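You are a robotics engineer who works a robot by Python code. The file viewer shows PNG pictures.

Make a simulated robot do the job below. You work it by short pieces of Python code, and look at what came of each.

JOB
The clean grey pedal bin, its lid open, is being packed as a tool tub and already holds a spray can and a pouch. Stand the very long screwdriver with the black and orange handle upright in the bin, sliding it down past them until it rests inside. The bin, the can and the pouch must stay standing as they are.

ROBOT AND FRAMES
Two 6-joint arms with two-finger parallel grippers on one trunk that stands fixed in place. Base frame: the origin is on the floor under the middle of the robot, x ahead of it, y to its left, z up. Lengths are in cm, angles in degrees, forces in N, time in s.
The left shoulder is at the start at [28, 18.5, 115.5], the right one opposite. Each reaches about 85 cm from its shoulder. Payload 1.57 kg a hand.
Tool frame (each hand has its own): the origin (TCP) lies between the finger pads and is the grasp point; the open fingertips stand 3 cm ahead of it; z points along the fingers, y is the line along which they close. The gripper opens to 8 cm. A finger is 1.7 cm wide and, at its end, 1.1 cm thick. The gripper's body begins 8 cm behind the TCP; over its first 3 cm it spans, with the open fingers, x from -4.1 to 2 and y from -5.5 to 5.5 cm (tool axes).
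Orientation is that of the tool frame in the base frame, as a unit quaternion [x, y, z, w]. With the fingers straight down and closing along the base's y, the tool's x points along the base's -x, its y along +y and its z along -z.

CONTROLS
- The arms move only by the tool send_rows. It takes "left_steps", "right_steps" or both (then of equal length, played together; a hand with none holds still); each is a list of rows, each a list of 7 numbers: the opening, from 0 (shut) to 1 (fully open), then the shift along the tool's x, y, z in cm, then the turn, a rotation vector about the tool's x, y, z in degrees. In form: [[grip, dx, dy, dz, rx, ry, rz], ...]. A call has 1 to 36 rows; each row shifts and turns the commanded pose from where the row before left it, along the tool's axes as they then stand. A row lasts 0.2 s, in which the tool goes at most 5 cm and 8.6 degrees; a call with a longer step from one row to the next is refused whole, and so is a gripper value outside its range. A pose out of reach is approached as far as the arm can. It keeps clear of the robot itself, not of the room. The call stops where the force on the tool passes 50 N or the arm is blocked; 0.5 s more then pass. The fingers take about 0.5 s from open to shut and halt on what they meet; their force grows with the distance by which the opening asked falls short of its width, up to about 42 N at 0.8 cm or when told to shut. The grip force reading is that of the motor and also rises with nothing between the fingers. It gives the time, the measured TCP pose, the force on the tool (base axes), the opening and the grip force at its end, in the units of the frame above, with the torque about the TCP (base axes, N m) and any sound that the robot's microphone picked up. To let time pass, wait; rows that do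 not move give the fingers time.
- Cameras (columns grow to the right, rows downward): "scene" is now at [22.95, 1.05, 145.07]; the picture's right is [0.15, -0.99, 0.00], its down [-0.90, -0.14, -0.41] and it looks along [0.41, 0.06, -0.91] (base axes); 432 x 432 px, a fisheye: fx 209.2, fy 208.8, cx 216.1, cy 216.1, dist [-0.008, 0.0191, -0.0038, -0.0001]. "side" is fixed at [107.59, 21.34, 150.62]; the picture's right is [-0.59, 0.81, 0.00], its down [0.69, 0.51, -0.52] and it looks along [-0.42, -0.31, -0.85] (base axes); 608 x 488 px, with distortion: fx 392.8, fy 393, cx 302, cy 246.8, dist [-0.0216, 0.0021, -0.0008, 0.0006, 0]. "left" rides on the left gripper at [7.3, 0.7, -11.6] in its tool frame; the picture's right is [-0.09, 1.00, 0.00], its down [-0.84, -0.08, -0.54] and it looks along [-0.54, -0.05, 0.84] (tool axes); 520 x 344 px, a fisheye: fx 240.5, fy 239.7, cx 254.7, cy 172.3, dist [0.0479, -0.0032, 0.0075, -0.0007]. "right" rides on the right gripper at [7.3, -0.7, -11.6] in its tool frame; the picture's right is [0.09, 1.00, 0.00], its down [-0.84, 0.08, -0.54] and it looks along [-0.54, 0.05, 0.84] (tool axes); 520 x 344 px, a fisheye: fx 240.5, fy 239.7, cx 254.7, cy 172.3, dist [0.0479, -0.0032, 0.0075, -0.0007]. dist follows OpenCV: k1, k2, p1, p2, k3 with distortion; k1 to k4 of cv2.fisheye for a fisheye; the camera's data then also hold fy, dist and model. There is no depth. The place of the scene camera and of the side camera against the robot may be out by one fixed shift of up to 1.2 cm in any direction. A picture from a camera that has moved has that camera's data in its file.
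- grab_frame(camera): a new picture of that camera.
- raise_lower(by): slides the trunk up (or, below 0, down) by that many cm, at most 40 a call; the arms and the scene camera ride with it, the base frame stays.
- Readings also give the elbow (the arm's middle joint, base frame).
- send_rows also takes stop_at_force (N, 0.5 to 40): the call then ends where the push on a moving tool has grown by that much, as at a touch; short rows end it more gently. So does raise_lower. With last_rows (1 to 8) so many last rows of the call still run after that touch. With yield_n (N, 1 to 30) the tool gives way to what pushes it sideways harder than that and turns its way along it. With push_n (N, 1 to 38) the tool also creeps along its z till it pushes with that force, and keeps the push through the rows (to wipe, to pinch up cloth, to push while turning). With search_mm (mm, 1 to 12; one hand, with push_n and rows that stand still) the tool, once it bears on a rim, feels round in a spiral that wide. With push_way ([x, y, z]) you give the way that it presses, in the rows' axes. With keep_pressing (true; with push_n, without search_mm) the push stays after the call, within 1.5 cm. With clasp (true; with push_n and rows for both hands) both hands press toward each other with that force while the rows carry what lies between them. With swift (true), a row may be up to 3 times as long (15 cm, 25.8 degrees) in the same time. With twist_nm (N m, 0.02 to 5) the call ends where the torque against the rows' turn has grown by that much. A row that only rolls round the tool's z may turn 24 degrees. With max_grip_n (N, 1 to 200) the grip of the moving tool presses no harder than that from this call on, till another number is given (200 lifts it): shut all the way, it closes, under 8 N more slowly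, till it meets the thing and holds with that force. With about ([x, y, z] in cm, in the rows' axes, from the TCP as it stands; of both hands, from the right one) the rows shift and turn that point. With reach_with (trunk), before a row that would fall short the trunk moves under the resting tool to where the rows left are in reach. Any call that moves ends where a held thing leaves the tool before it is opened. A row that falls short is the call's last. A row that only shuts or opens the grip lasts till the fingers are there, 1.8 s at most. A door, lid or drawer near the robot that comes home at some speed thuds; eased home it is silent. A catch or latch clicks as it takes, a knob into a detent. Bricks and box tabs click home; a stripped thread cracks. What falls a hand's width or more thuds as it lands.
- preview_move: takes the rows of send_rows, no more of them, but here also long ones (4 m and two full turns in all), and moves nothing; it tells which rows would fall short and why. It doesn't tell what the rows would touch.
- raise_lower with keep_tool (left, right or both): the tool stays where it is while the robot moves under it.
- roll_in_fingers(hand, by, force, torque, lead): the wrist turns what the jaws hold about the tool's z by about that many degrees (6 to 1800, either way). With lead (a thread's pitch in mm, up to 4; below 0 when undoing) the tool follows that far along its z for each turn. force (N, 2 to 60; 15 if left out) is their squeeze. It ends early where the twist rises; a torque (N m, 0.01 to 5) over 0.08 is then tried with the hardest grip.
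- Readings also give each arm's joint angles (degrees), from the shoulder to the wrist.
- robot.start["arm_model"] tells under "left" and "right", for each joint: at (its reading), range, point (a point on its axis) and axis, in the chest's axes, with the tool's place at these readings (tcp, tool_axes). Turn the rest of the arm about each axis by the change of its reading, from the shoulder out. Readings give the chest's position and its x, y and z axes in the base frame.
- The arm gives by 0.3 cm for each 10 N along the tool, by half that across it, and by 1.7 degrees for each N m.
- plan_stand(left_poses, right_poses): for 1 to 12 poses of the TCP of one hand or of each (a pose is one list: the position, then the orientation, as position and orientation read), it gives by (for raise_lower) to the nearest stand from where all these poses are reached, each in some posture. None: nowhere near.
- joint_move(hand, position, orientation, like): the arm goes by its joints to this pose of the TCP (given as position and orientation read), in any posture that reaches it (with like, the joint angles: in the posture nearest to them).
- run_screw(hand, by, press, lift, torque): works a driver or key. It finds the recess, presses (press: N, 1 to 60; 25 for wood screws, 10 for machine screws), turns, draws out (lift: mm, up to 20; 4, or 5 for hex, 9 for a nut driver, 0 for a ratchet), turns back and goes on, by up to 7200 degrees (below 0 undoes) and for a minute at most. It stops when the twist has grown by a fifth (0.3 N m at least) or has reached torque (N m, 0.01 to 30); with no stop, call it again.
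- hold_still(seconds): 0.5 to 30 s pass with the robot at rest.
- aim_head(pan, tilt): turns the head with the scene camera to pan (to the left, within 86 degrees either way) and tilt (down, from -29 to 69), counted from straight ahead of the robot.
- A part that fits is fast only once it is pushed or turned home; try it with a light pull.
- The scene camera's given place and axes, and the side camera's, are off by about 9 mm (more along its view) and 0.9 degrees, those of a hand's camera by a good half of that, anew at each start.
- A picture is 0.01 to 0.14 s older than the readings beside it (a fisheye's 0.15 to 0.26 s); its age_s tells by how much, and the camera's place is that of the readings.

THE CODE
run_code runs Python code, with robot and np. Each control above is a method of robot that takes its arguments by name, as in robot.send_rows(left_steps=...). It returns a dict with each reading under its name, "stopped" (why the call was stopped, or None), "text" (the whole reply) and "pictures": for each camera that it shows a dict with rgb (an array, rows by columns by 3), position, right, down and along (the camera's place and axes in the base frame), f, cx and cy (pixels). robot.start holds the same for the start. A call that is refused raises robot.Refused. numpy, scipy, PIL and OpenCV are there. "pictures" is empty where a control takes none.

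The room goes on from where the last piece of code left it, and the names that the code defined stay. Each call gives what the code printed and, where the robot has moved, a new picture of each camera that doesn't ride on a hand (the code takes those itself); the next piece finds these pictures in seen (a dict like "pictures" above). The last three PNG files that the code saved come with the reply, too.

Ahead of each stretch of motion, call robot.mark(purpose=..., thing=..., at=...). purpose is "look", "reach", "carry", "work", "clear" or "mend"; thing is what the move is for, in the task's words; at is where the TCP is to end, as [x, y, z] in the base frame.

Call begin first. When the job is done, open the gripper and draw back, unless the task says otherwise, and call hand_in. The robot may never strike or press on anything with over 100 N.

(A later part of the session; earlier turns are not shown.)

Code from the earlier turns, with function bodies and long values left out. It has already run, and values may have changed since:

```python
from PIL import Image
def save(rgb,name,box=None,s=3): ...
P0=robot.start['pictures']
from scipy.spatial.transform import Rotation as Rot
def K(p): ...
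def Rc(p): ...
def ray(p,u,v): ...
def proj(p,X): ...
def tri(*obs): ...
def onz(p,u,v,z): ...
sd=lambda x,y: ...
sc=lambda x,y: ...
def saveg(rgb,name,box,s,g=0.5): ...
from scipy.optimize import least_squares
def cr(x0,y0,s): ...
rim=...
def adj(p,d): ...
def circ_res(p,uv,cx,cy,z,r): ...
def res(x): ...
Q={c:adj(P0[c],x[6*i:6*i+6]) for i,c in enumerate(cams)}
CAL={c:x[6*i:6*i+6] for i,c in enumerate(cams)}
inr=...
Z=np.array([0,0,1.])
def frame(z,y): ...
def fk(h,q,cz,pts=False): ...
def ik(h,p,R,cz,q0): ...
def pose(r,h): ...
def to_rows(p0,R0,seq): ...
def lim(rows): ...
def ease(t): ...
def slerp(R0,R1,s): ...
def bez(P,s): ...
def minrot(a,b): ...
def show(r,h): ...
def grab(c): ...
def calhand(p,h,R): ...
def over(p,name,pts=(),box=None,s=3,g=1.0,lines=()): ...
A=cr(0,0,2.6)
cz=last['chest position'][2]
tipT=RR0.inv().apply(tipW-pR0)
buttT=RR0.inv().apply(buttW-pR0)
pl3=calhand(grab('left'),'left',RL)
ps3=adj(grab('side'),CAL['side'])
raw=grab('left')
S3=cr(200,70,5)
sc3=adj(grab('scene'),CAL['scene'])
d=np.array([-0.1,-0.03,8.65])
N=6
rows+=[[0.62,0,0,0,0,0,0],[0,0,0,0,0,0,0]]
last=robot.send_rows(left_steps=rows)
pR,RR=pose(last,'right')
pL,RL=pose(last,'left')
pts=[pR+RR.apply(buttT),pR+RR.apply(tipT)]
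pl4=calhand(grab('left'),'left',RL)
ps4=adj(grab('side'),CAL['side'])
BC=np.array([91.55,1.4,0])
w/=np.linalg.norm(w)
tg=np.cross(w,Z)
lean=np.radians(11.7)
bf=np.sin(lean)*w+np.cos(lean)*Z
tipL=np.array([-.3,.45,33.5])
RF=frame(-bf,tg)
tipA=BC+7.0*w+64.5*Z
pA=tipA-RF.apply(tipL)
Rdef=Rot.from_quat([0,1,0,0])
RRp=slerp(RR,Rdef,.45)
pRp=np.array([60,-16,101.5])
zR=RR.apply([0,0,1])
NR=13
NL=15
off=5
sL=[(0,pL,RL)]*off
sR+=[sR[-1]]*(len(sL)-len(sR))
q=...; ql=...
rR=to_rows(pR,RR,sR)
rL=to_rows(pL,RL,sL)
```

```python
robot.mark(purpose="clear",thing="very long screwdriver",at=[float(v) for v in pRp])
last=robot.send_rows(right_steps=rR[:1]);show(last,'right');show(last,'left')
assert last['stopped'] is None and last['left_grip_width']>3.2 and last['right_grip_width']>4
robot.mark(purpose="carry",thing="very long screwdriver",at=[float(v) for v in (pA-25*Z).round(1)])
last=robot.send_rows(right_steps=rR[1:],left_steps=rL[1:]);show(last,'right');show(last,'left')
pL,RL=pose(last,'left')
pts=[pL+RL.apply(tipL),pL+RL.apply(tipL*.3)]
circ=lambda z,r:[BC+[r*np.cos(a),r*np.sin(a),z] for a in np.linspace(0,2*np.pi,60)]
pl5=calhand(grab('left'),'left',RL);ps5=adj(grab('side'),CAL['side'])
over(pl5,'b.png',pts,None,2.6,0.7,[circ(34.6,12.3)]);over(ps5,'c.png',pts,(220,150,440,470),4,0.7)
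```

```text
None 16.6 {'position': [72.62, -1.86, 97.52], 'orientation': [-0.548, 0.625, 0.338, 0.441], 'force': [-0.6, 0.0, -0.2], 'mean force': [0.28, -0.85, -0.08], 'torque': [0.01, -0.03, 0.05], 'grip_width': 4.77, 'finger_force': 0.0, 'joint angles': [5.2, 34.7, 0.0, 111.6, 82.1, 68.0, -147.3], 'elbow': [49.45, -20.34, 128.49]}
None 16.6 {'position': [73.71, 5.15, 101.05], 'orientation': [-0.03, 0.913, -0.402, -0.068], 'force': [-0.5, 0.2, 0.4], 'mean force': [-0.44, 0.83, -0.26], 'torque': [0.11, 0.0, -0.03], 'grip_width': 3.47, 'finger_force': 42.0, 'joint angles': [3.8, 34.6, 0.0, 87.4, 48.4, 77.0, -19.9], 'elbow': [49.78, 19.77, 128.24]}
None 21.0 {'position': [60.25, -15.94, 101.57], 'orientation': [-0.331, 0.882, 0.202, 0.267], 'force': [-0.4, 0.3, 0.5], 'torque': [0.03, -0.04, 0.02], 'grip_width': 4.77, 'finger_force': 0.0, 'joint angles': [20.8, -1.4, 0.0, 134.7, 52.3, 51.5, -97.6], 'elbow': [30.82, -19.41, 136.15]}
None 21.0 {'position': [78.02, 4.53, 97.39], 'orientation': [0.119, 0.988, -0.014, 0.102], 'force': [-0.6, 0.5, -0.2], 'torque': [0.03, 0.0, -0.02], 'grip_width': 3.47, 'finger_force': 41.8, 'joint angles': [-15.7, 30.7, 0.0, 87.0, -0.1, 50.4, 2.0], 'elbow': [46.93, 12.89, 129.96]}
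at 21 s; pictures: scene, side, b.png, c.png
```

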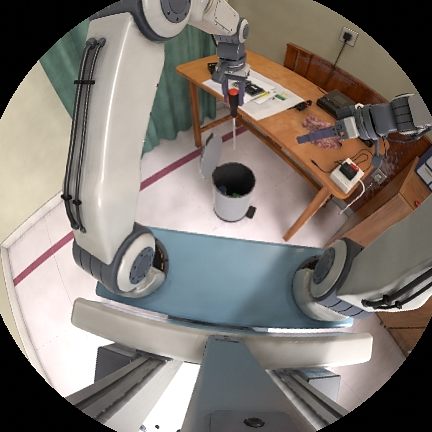

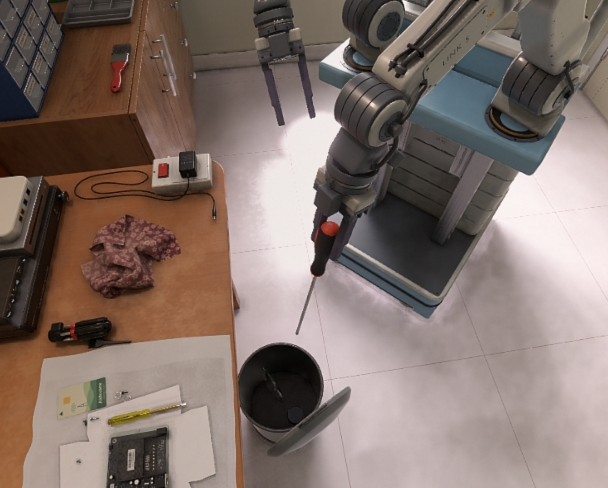

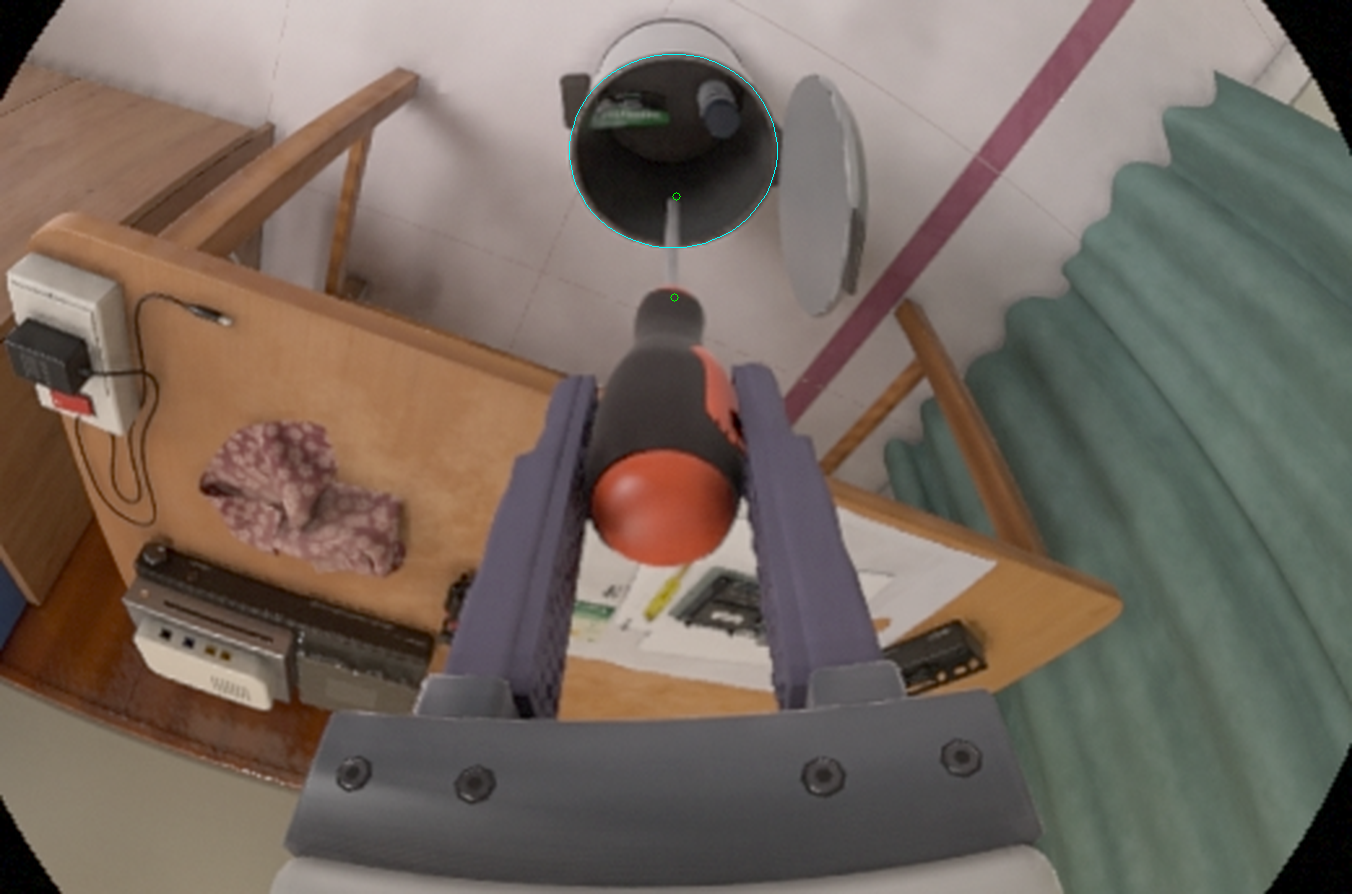

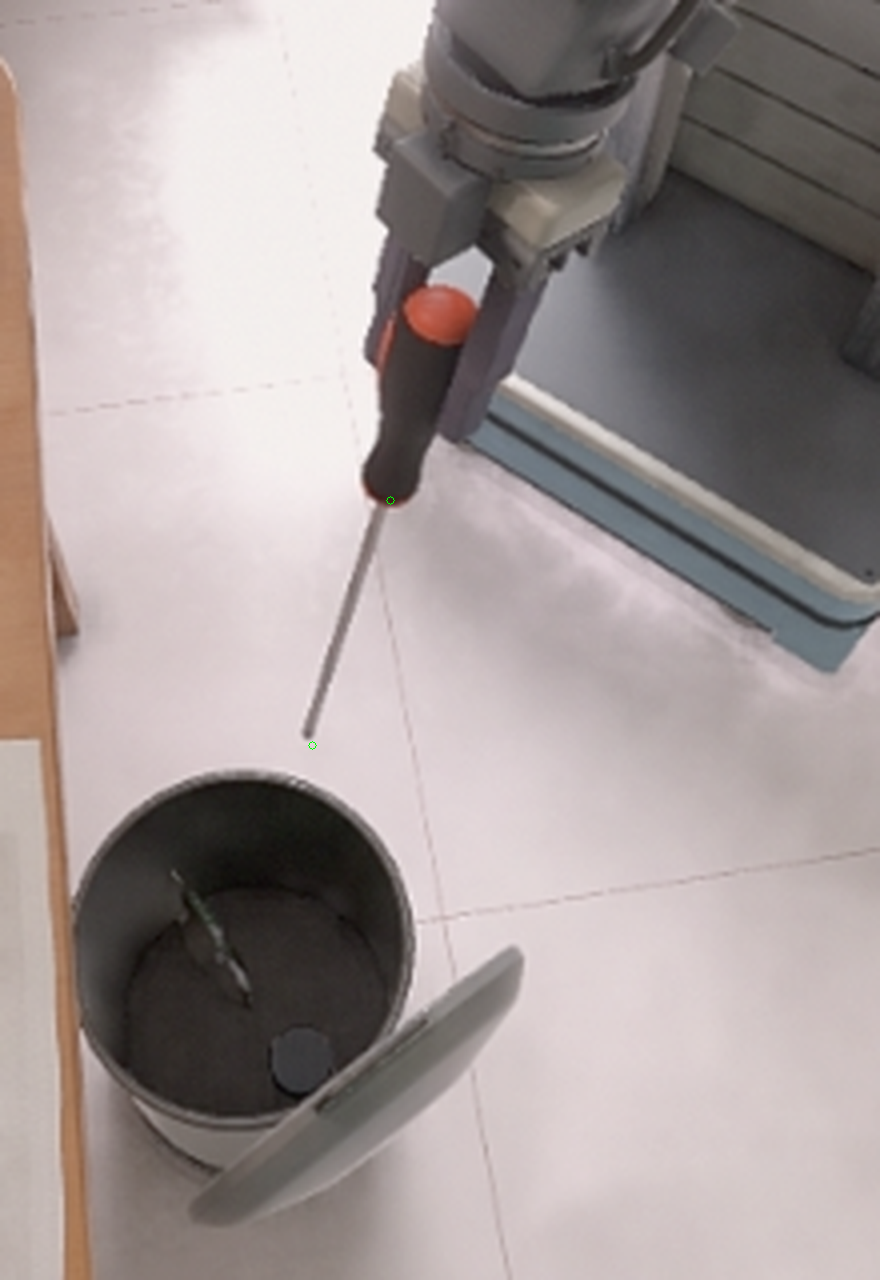

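```python
last=robot.raise_lower(by=-25);show(last,'right');show(last,'left');print(last['chest position'])
pL,RL=pose(last,'left');cz=last['chest position'][2]
pts=[pL+RL.apply(tipL),BC+3*w+3.7*Z,[93.53,7.84,18.41],[92.5,1.3,16.6]]
pl6=calhand(grab('left'),'left',RL);ps6=adj(grab('side'),CAL['side']);sc6=adj(grab('scene'),CAL['scene'])
over(pl6,'b.png',pts,(170,0,380,150),6,0.5,[circ(34.6,12.3),circ(3.7,11.55)]);over(ps6,'c.png',pts,(230,280,370,460),6,0.55);over(sc6,'a.png',pts,(160,60,320,240),6,0.7)
```

```text
None 24.7 {'position': [60.24, -15.93, 76.53], 'orientation': [-0.331, 0.882, 0.202, 0.267], 'force': [0.5, 0.6, -0.1], 'torque': [-0.01, -0.01, -0.01], 'grip_width': 4.77, 'finger_force': 0.1, 'joint angles': [20.9, -1.2, 0.0, 134.9, 52.6, 51.2, -98.2], 'elbow': [30.77, -19.36, 111.44]}
None 24.7 {'position': [78.0, 4.58, 72.55], 'orientation': [0.119, 0.988, -0.016, 0.101], 'force': [1.3, 0.2, 0.2], 'torque': [0.01, 0.01, 0.01], 'grip_width': 3.47, 'finger_force': 42.1, 'joint angles': [-15.7, 30.9, 0.0, 87.1, 0.0, 50.2, 1.9], 'elbow': [47.55, 13.23, 105.2]}
[27.99, 0.08, 78.59]
at 25 s; pictures: scene, side, b.png, c.png, a.png
```

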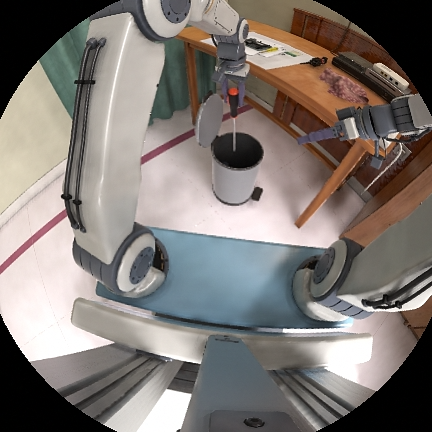

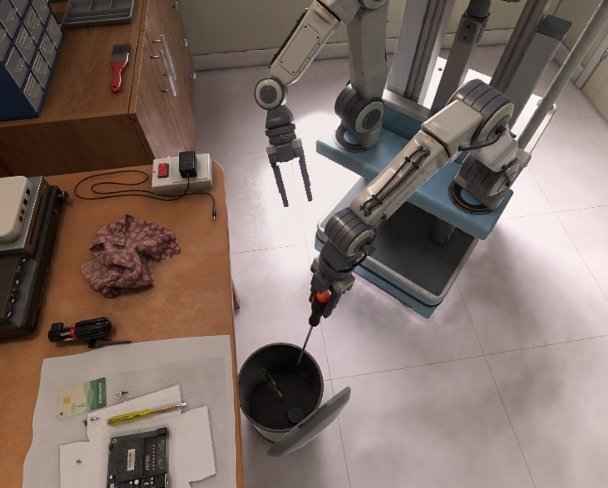

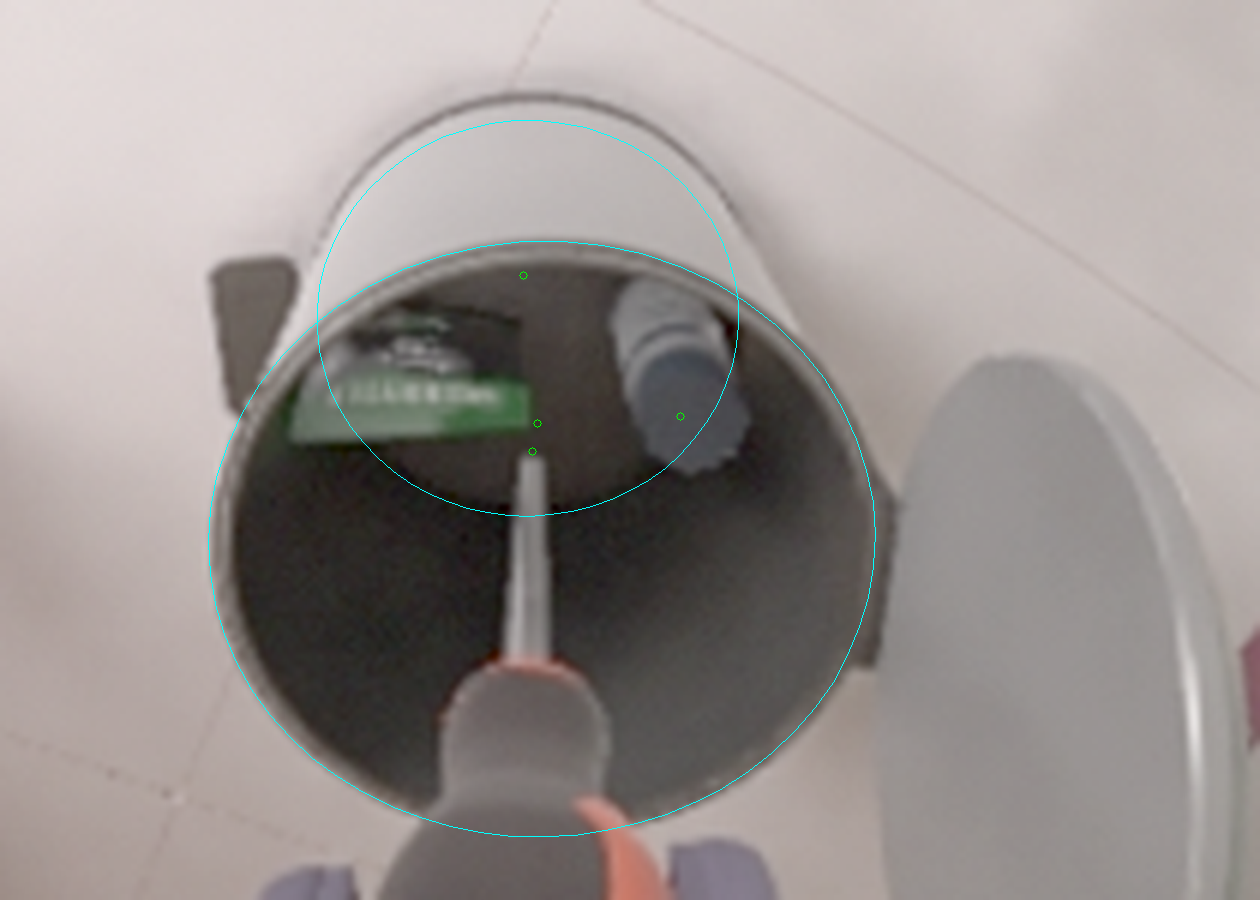

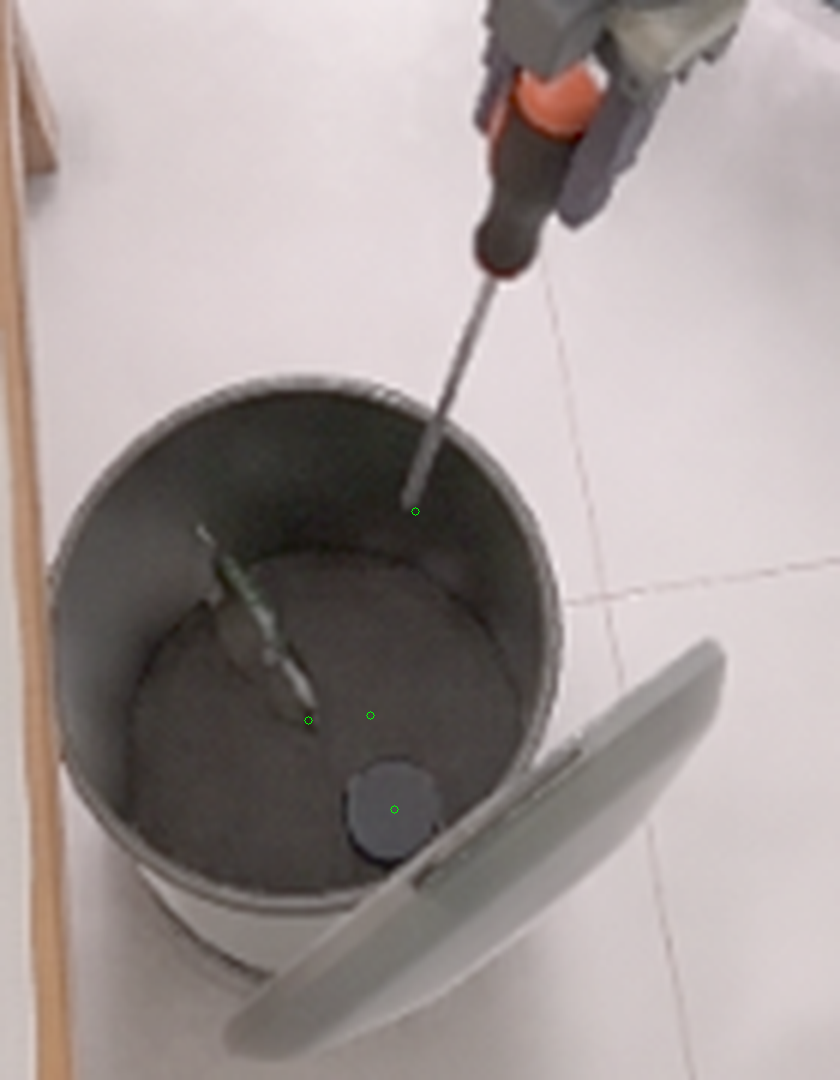

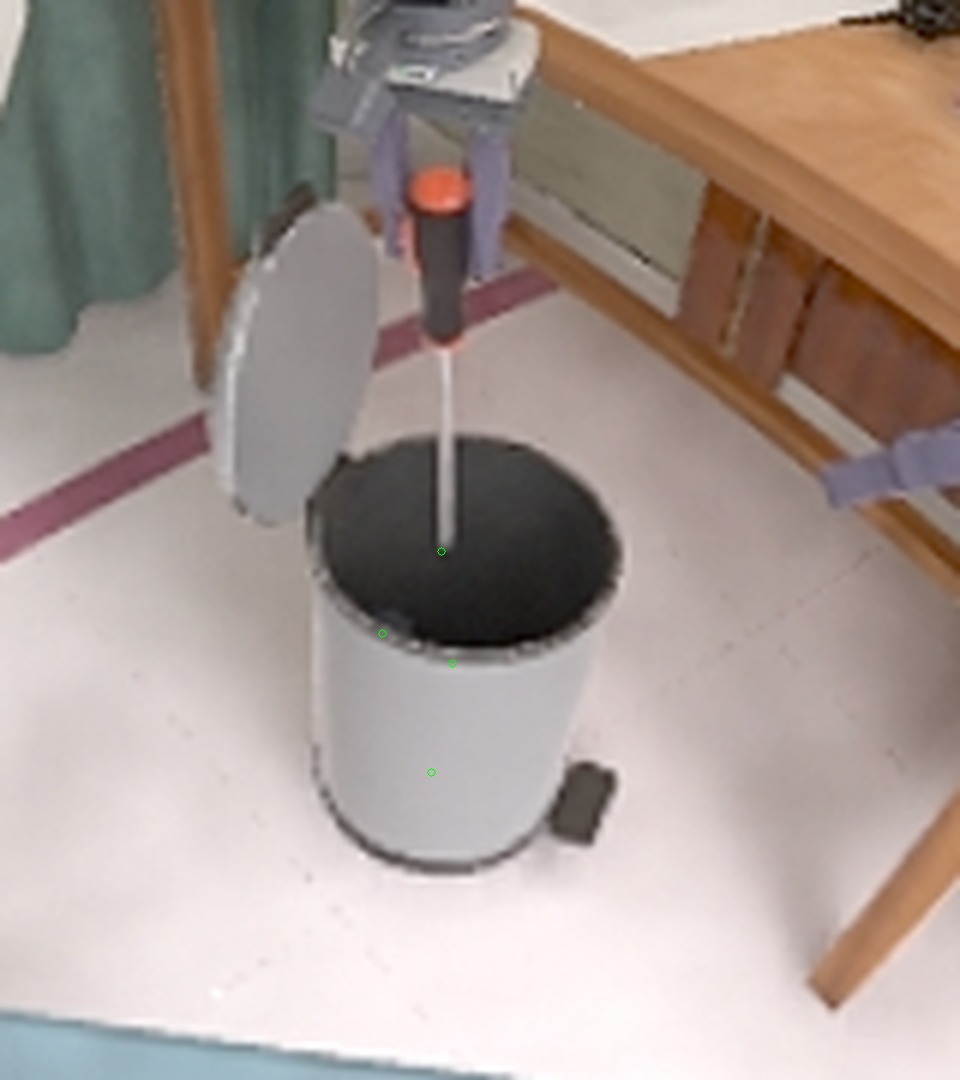

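```python
L6=cr(170,0,6);S6=cr(230,280,6);C6=cr(160,60,6)
X,e=tri((pl6,*L6(532,458)),(ps6,*S6(409,505)),(sc6,*C6(447,546)));print('tip',X,e,RL.inv().apply(X-pL).round(2))
X5,e=tri((pl5,*A(672,199)),(ps5,*cr(220,150,4)(307,737)));print(X5,e)
inner=[L6(*q) for q in[(545,266),(400,295),(290,385),(234,530),(270,680),(360,775),(700,780),(810,680),(850,530),(800,385),(680,290)]]
outer=[L6(*q) for q in[(545,242),(385,275),(265,378),(209,535),(250,700),(350,795),(720,795),(830,700),(820,370),(690,268)]]
def rr(x):
    return [circ_res(pl6,uv,x[0],x[1],x[2],x[3]) for uv in inner]+[circ_res(pl6,uv,x[0],x[1],x[2],x[4]) for uv in outer]+[circ_res(Q['side'],uv,x[0],x[1],x[2],x[3]) for uv in inr]+[circ_res(Q['side'],uv,x[0],x[1],x[2],x[4]) for uv in rim['side']]
s=least_squares(rr,[91.5,1.4,34.6,11.5,12.3]);print(s.x.round(2),np.abs(s.fun).max())
def wt(X): d=np.array(X)-BC;return np.round([d@w,d@tg,d[2]],2)
print('pouch base',[wt(onz(pl6,*L6(*q),3.7)) for q in[(520,322),(480,307),(430,298),(380,305)]])
print('pouch top',wt(tri((pl6,*L6(530,427)),(ps6,*S6(318,722)))[0]),wt(tri((pl6,*L6(292,443)),(ps6,*S6(200,525)))[0]))
print('can top',wt(tri((pl6,*L6(692,420)),(ps6,*S6(395,808)))[0]),'can base',[wt(onz(pl6,*L6(*q),3.7)) for q in[(611,320),(625,290),(650,275)]])
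print('far floor edge',wt(onz(pl6,*L6(580,510),3.7)),wt(onz(pl6,*L6(470,503),3.7)))
```

```text
tip [85.    2.85 40.35] [0.21, 0.06, 0.15] [-0.52  0.23 32.99]
[85.    2.82 65.18] [0.04, 0.04]
[91.55  1.42 34.81 11.47 12.35] 1.110176889167316
pouch base [array([ 0.35, -0.4 ,  3.7 ]), array([ 1.42, -2.49,  3.7 ]), array([ 2.2 , -5.13,  3.7 ]), array([ 2.1 , -7.87,  3.7 ])]
pouch top [-0.77  0.19 17.04] [  0.5  -11.03  19.88]
can top [-0.29  7.03 19.47] can base [array([0.08, 4.56, 3.7 ]), array([1.76, 5.41, 3.7 ]), array([2.53, 6.8 , 3.7 ])]
far floor edge [-11.4    2.13   3.7 ] [-10.38  -4.22   3.7 ]
at 25 s; pictures: none, as the robot has not moved
```

```python
BC=np.array([91.55,1.42,0]);a8=np.radians(8);w2=np.cos(a8)*w+np.sin(a8)*tg;t2=np.cross(w2,Z)
tipL=np.array([-.5,.25,33.15]);hL=np.array([-.1,0,1.])
lean=np.radians(11.3);bf=np.sin(lean)*w2+np.cos(lean)*Z
axL=(tipL-hL)/np.linalg.norm(tipL-hL)
RF=frame(-bf,t2)*minrot(axL,np.array([0,0,1.]));print(RF.apply(axL),-bf)
tipF=BC+3*w2+3.7*Z;pF=tipF-RF.apply(tipL);pB=pF+2.5*bf
N=15;seq=[(0,bez([pL,pL-10*Z,pB+8*Z+0.5*w2,pB],ease(i/N)),slerp(RL,RF,ease(i/N*1.6))) for i in range(1,N+1)]
for g,p,R in seq[1::2]: print(wt(p+R.apply(tipL)))
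rows=to_rows(pL,RL,seq);print(lim(rows),pF)
print(robot.preview_move(left_steps=rows)['text'])
robot.mark(purpose="carry",thing="very long screwdriver into the pedal bin",at=[float(v) for v in pF.round(1)])
last=robot.send_rows(left_steps=rows);show(last,'left')
pL,RL=pose(last,'left');print(wt(pL+RL.apply(tipL)),pB)
pts=[pL+RL.apply(tipL)]
pl7=calhand(grab('left'),'left',RL);ps7=adj(grab('side'),CAL['side'])
over(pl7,'b.png',pts,None,2.6,0.6,[circ(34.8,11.47)]);over(ps7,'c.png',pts,(230,280,370,460),6,0.55)
```

```text
[ 0.18159595 -0.07360572 -0.98061466] [ 0.18159595 -0.07360572 -0.98061466]
[ 6.74 -0.29 38.85]
[ 6.69 -0.45 34.75]
[ 6.21 -0.42 28.18]
[ 5.28 -0.13 20.42]
[ 4.28  0.26 13.42]
[3.67 0.46 8.65]
[3.47 0.49 6.42]
(15, np.float64(3.95), np.float64(1.41)) [82.6723212   5.02675694 36.19472794]
every row is in reach
None 28.3 {'position': [82.23, 5.09, 38.55], 'orientation': [0.192, 0.977, -0.022, 0.092], 'force': [0.3, -1.1, -0.2], 'torque': [0.01, 0.0, 0.01], 'grip_width': 3.47, 'finger_force': 41.2, 'joint angles': [-13.1, 76.1, 0.0, 70.7, 5.2, 22.7, -13.6], 'elbow': [60.25, 11.07, 83.3]}
[3.27 0.34 6.09] [82.21833133  5.21077125 38.64626459]
at 28 s; pictures: scene, side, b.png, c.png
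```

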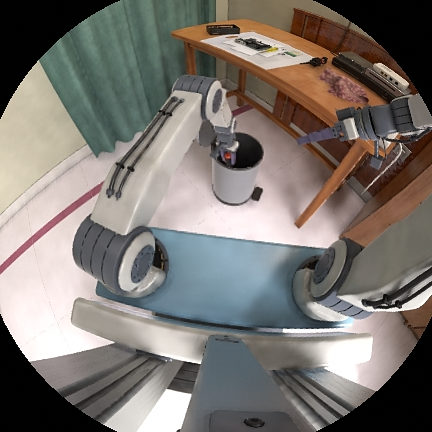

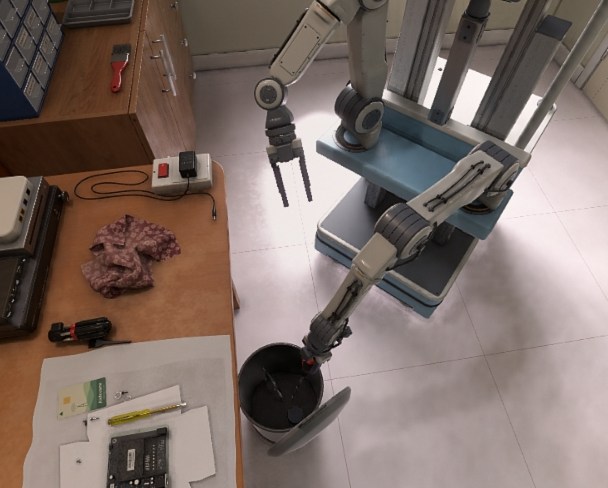

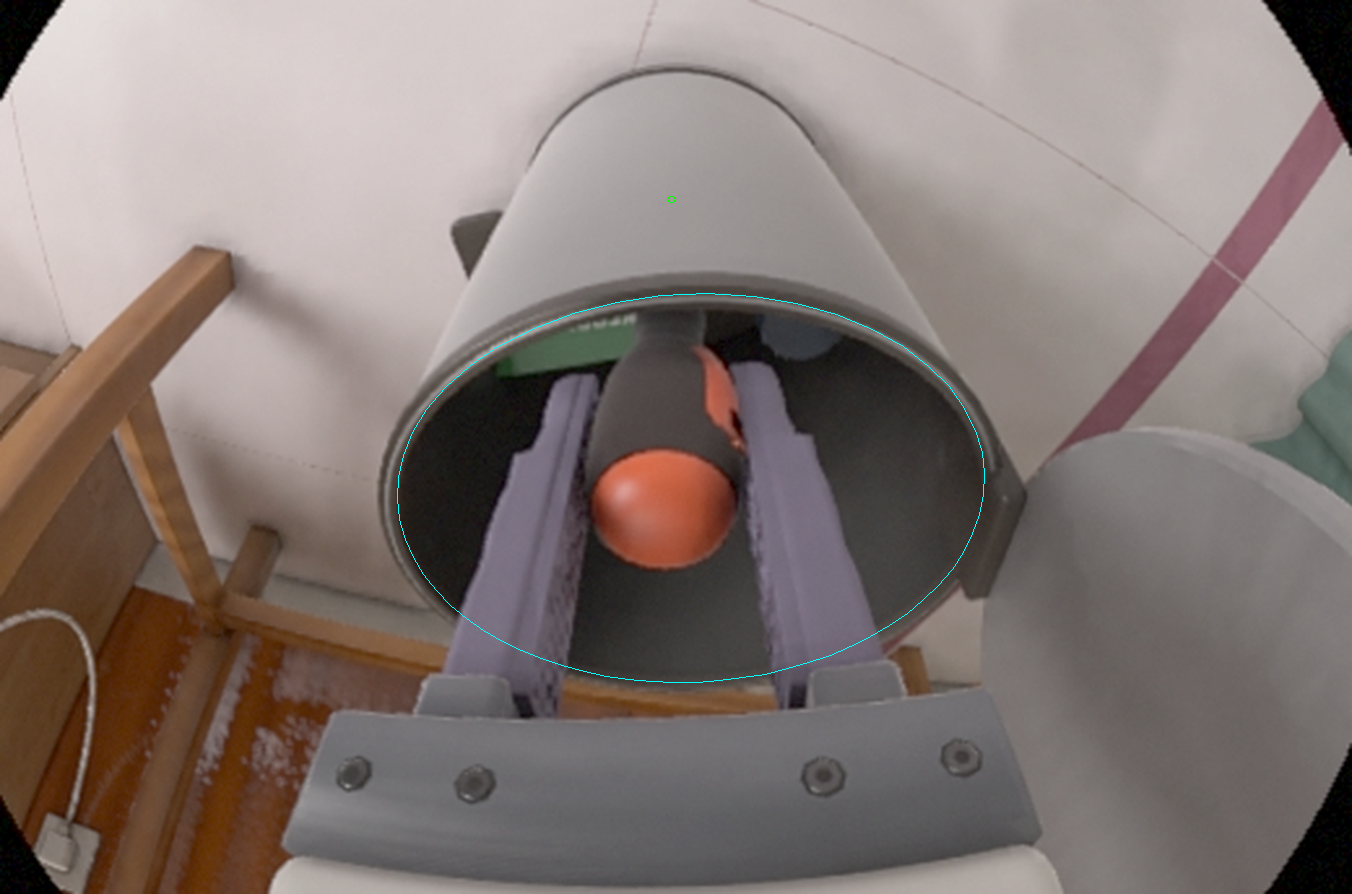

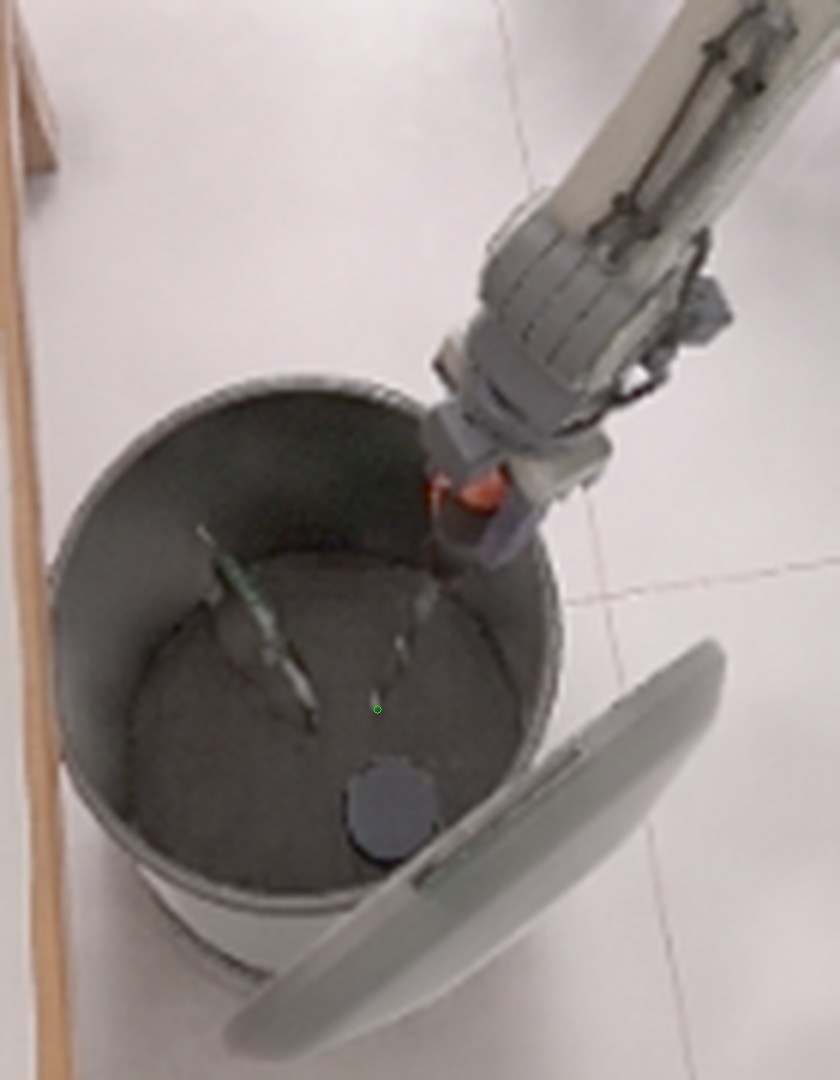

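```python
raw7=grab('left')
inn=[A(*q) for q in[(700,310),(600,318),(520,345),(450,398),(400,490),(420,570),(800,322),(880,355),(950,410),(985,490),(960,560),(680,686)]]
for nm,p in(('raw',raw7),('cal',pl7)):
    s=least_squares(lambda x:[circ_res(p,uv,*x,11.47) for uv in inn],[91.5,1.4,34.8]);c=s.x
    o,d=ray(p,*A(664,509));ot=RL.inv().apply(o-pL);dt=RL.inv().apply(d);cap=ot+dt*(-2.1-ot[2])/dt[2]
    capW=pL+RL.apply(cap);tW=pL+RL.apply(tipL);X=capW+(tW-capW)*(capW[2]-c[2])/(capW[2]-tW[2])
    print(nm,c.round(2),np.abs(s.fun).max().round(1),'cap',cap.round(2),'axis radius at rim',np.linalg.norm(X[:2]-c[:2]).round(2))
def crop(p): return np.array(Image.fromarray((((p['rgb']/255.)**.5)*255).astype(np.uint8)).crop((235,340,330,440)).resize((570,600),Image.LANCZOS))
Image.fromarray(np.hstack([crop(P0['side']),crop(ps7)])).save('a.png')
```

```text
raw [92.33  1.08 34.1 ] 2.3 cap [-0.29 -0.12 -2.1 ] axis radius at rim 9.67
cal [91.95  1.17 34.85] 2.1 cap [-0.69 -0.19 -2.1 ] axis radius at rim 9.11
at 28 s; pictures: a.png
```

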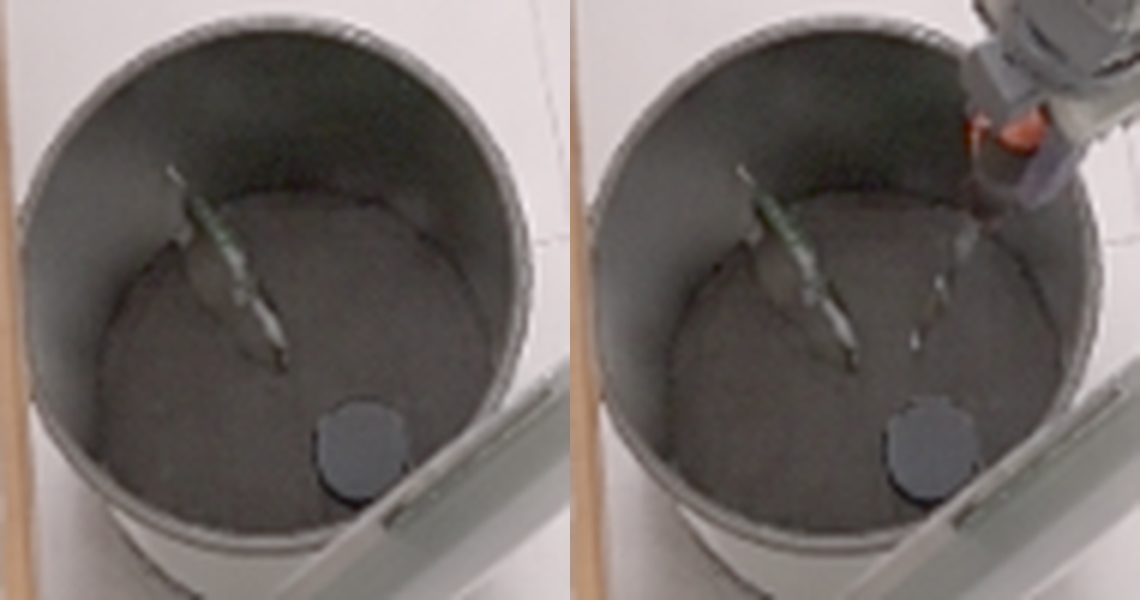

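```python
rows=[[0,float(-0.06*(i<3)+axL[0]*.3),float(axL[1]*.3),0.3,0,0,0] for i in range(18)]
last=robot.send_rows(left_steps=rows,stop_at_force=3);print(last['text'][:500]);show(last,'left')
pL,RL=pose(last,'left');print(wt(pL+RL.apply(tipL)))
pts=[pL+RL.apply(tipL)]
pl8=calhand(grab('left'),'left',RL);ps8=adj(grab('side'),CAL['side'])
over(pl8,'b.png',pts,None,2.6,0.6);over(ps8,'c.png',pts,(230,280,370,460),6,0.55)
```

```text
time: 31.5
left_position: [82.99, 4.85, 35.46]
left_orientation: [0.191, 0.977, -0.022, 0.091]
left_force: [-0.5, 0.1, 0.2]
left_torque: [-0.01, 0.08, -0.03]
left_grip_width: 3.47
left_finger_force: 41.5
left_joint angles: [-13.1, 82.5, 0.0, 62.9, 4.9, 24.2, -13.4]
left_elbow: [60.38, 11.13, 79.38]
right_position: [60.32, -15.99, 76.56]
right_orientation: [-0.331, 0.882, 0.202, 0.267]
right_force: [-0.2, 0.4, -0.4]
right_torque: [-0.02, 0.01, 0.0]
right_grip_width: 4.77
right_finger_force: 0.0
r
stopped in row 14 (left hand): the force on the tool changed by as much as was asked; the commanded pose now lies on the row's line, as far along as the tool got 31.5 {'position': [82.99, 4.85, 35.46], 'orientation': [0.191, 0.977, -0.022, 0.091], 'force': [-0.5, 0.1, 0.2], 'torque': [-0.01, 0.08, -0.03], 'grip_width': 3.47, 'finger_force': 41.5, 'joint angles': [-13.1, 82.5, 0.0, 62.9, 4.9, 24.2, -13.4], 'elbow': [60.38, 11.13, 79.38]}
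[2.54 0.29 2.98]
at 31 s; pictures: scene, side, b.png, c.png
```

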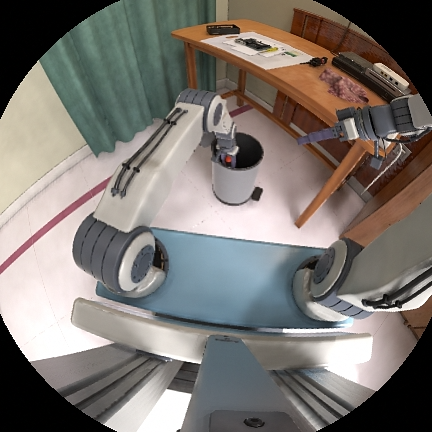

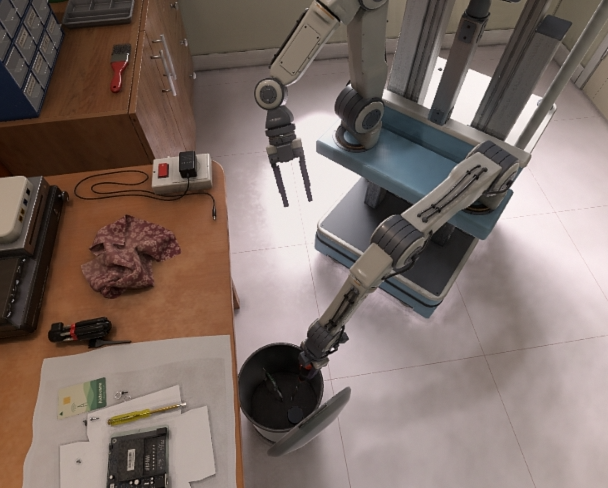

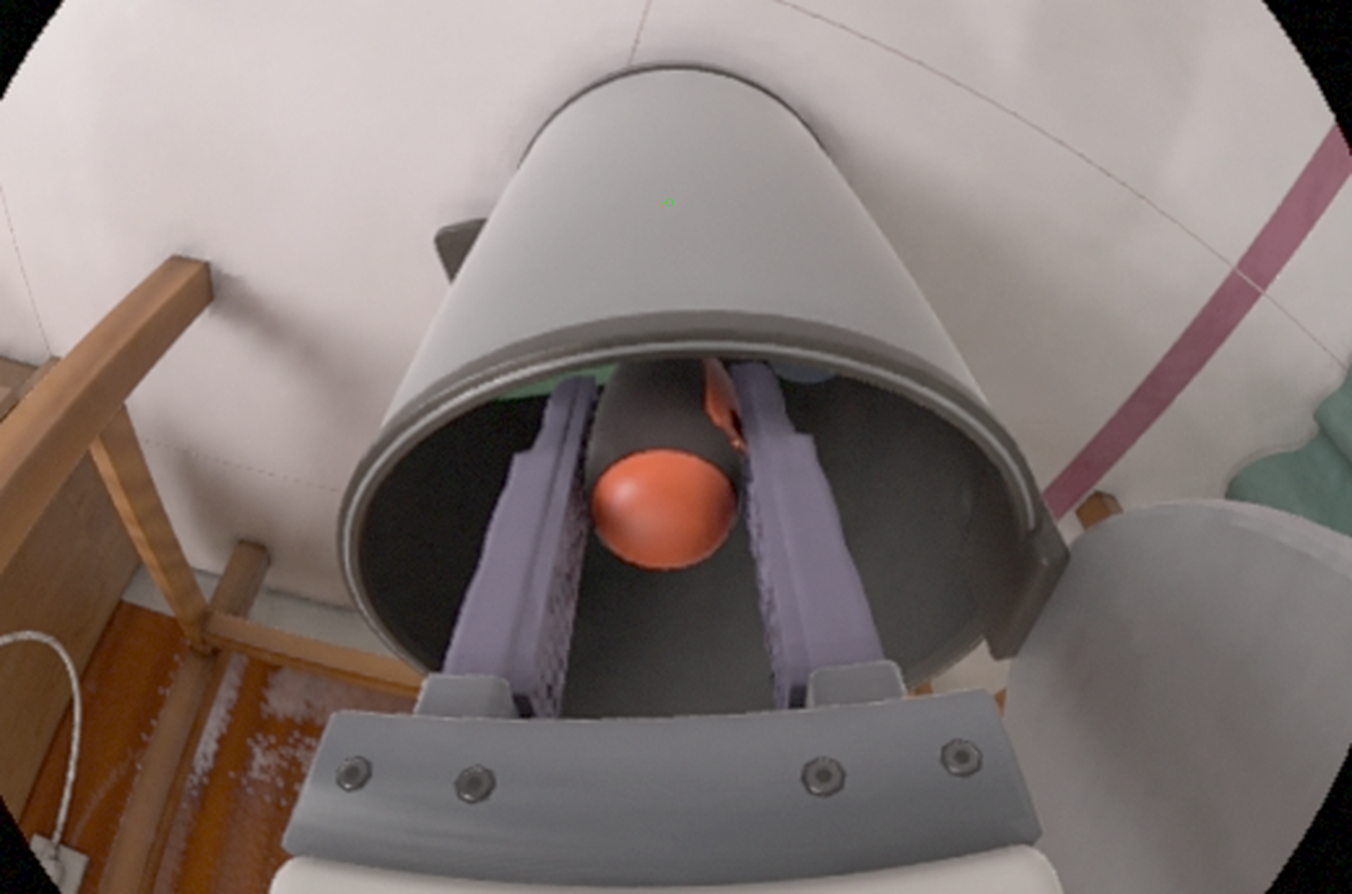

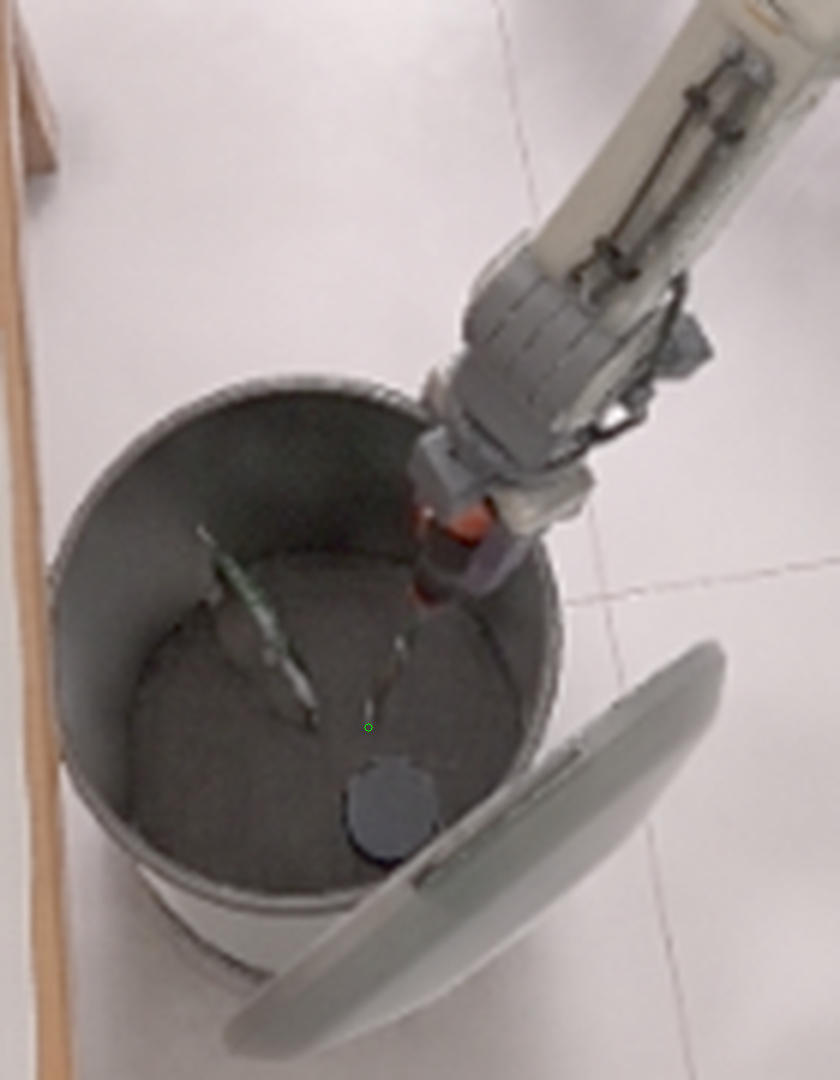

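```python
pUp=pL+14*bf+1.0*w2
robot.mark(purpose="clear",thing="very long screwdriver",at=[float(v) for v in pUp.round(1)])
rows=[[g,0,0,0,0,0,0] for g in(0.5,0.62,0.62,0.62,0.62)]
last=robot.send_rows(left_steps=rows);print(last['text'][-300:]);show(last,'left')
pl9=grab('left');over(pl9,'a.png',(),(150,90,370,280),5,0.6)
import time;time.sleep(1.5)
pl10=grab('left');over(pl10,'b.png',(),(150,90,370,280),5,0.6)
ps9=adj(grab('side'),CAL['side']);over(ps9,'c.png',pts,(230,280,370,460),6,0.55)
```

```text
52.7, 51.2, -98.3]
right_elbow: [30.77, -19.36, 111.44]
left joints allow a turn about the tool's z of: [160.0, -180.0]
trunk travel left (down, up): [-38.2, 60.8]
chest position: [27.99, 0.08, 78.59]
chest axes: [[1.0, 0.0, -0.0001], [0.0, 1.0, 0.0], [0.0001, 0.0, 1.0]]
head pan, tilt: [8.6, 65.6]
None 33.0 {'position': [82.99, 4.85, 35.41], 'orientation': [0.191, 0.977, -0.022, 0.091], 'force': [-0.2, 0.1, 0.9], 'mean force': [-0.02, -0.06, -0.12], 'torque': [0.0, 0.01, -0.01], 'grip_width': 4.97, 'finger_force': 0.0, 'joint angles': [-13.1, 82.6, 0.0, 62.7, 4.9, 24.3, -13.4], 'elbow': [60.28, 10.77, 79.41]}
at 33 s; pictures: scene, side, a.png, b.png, c.png
```

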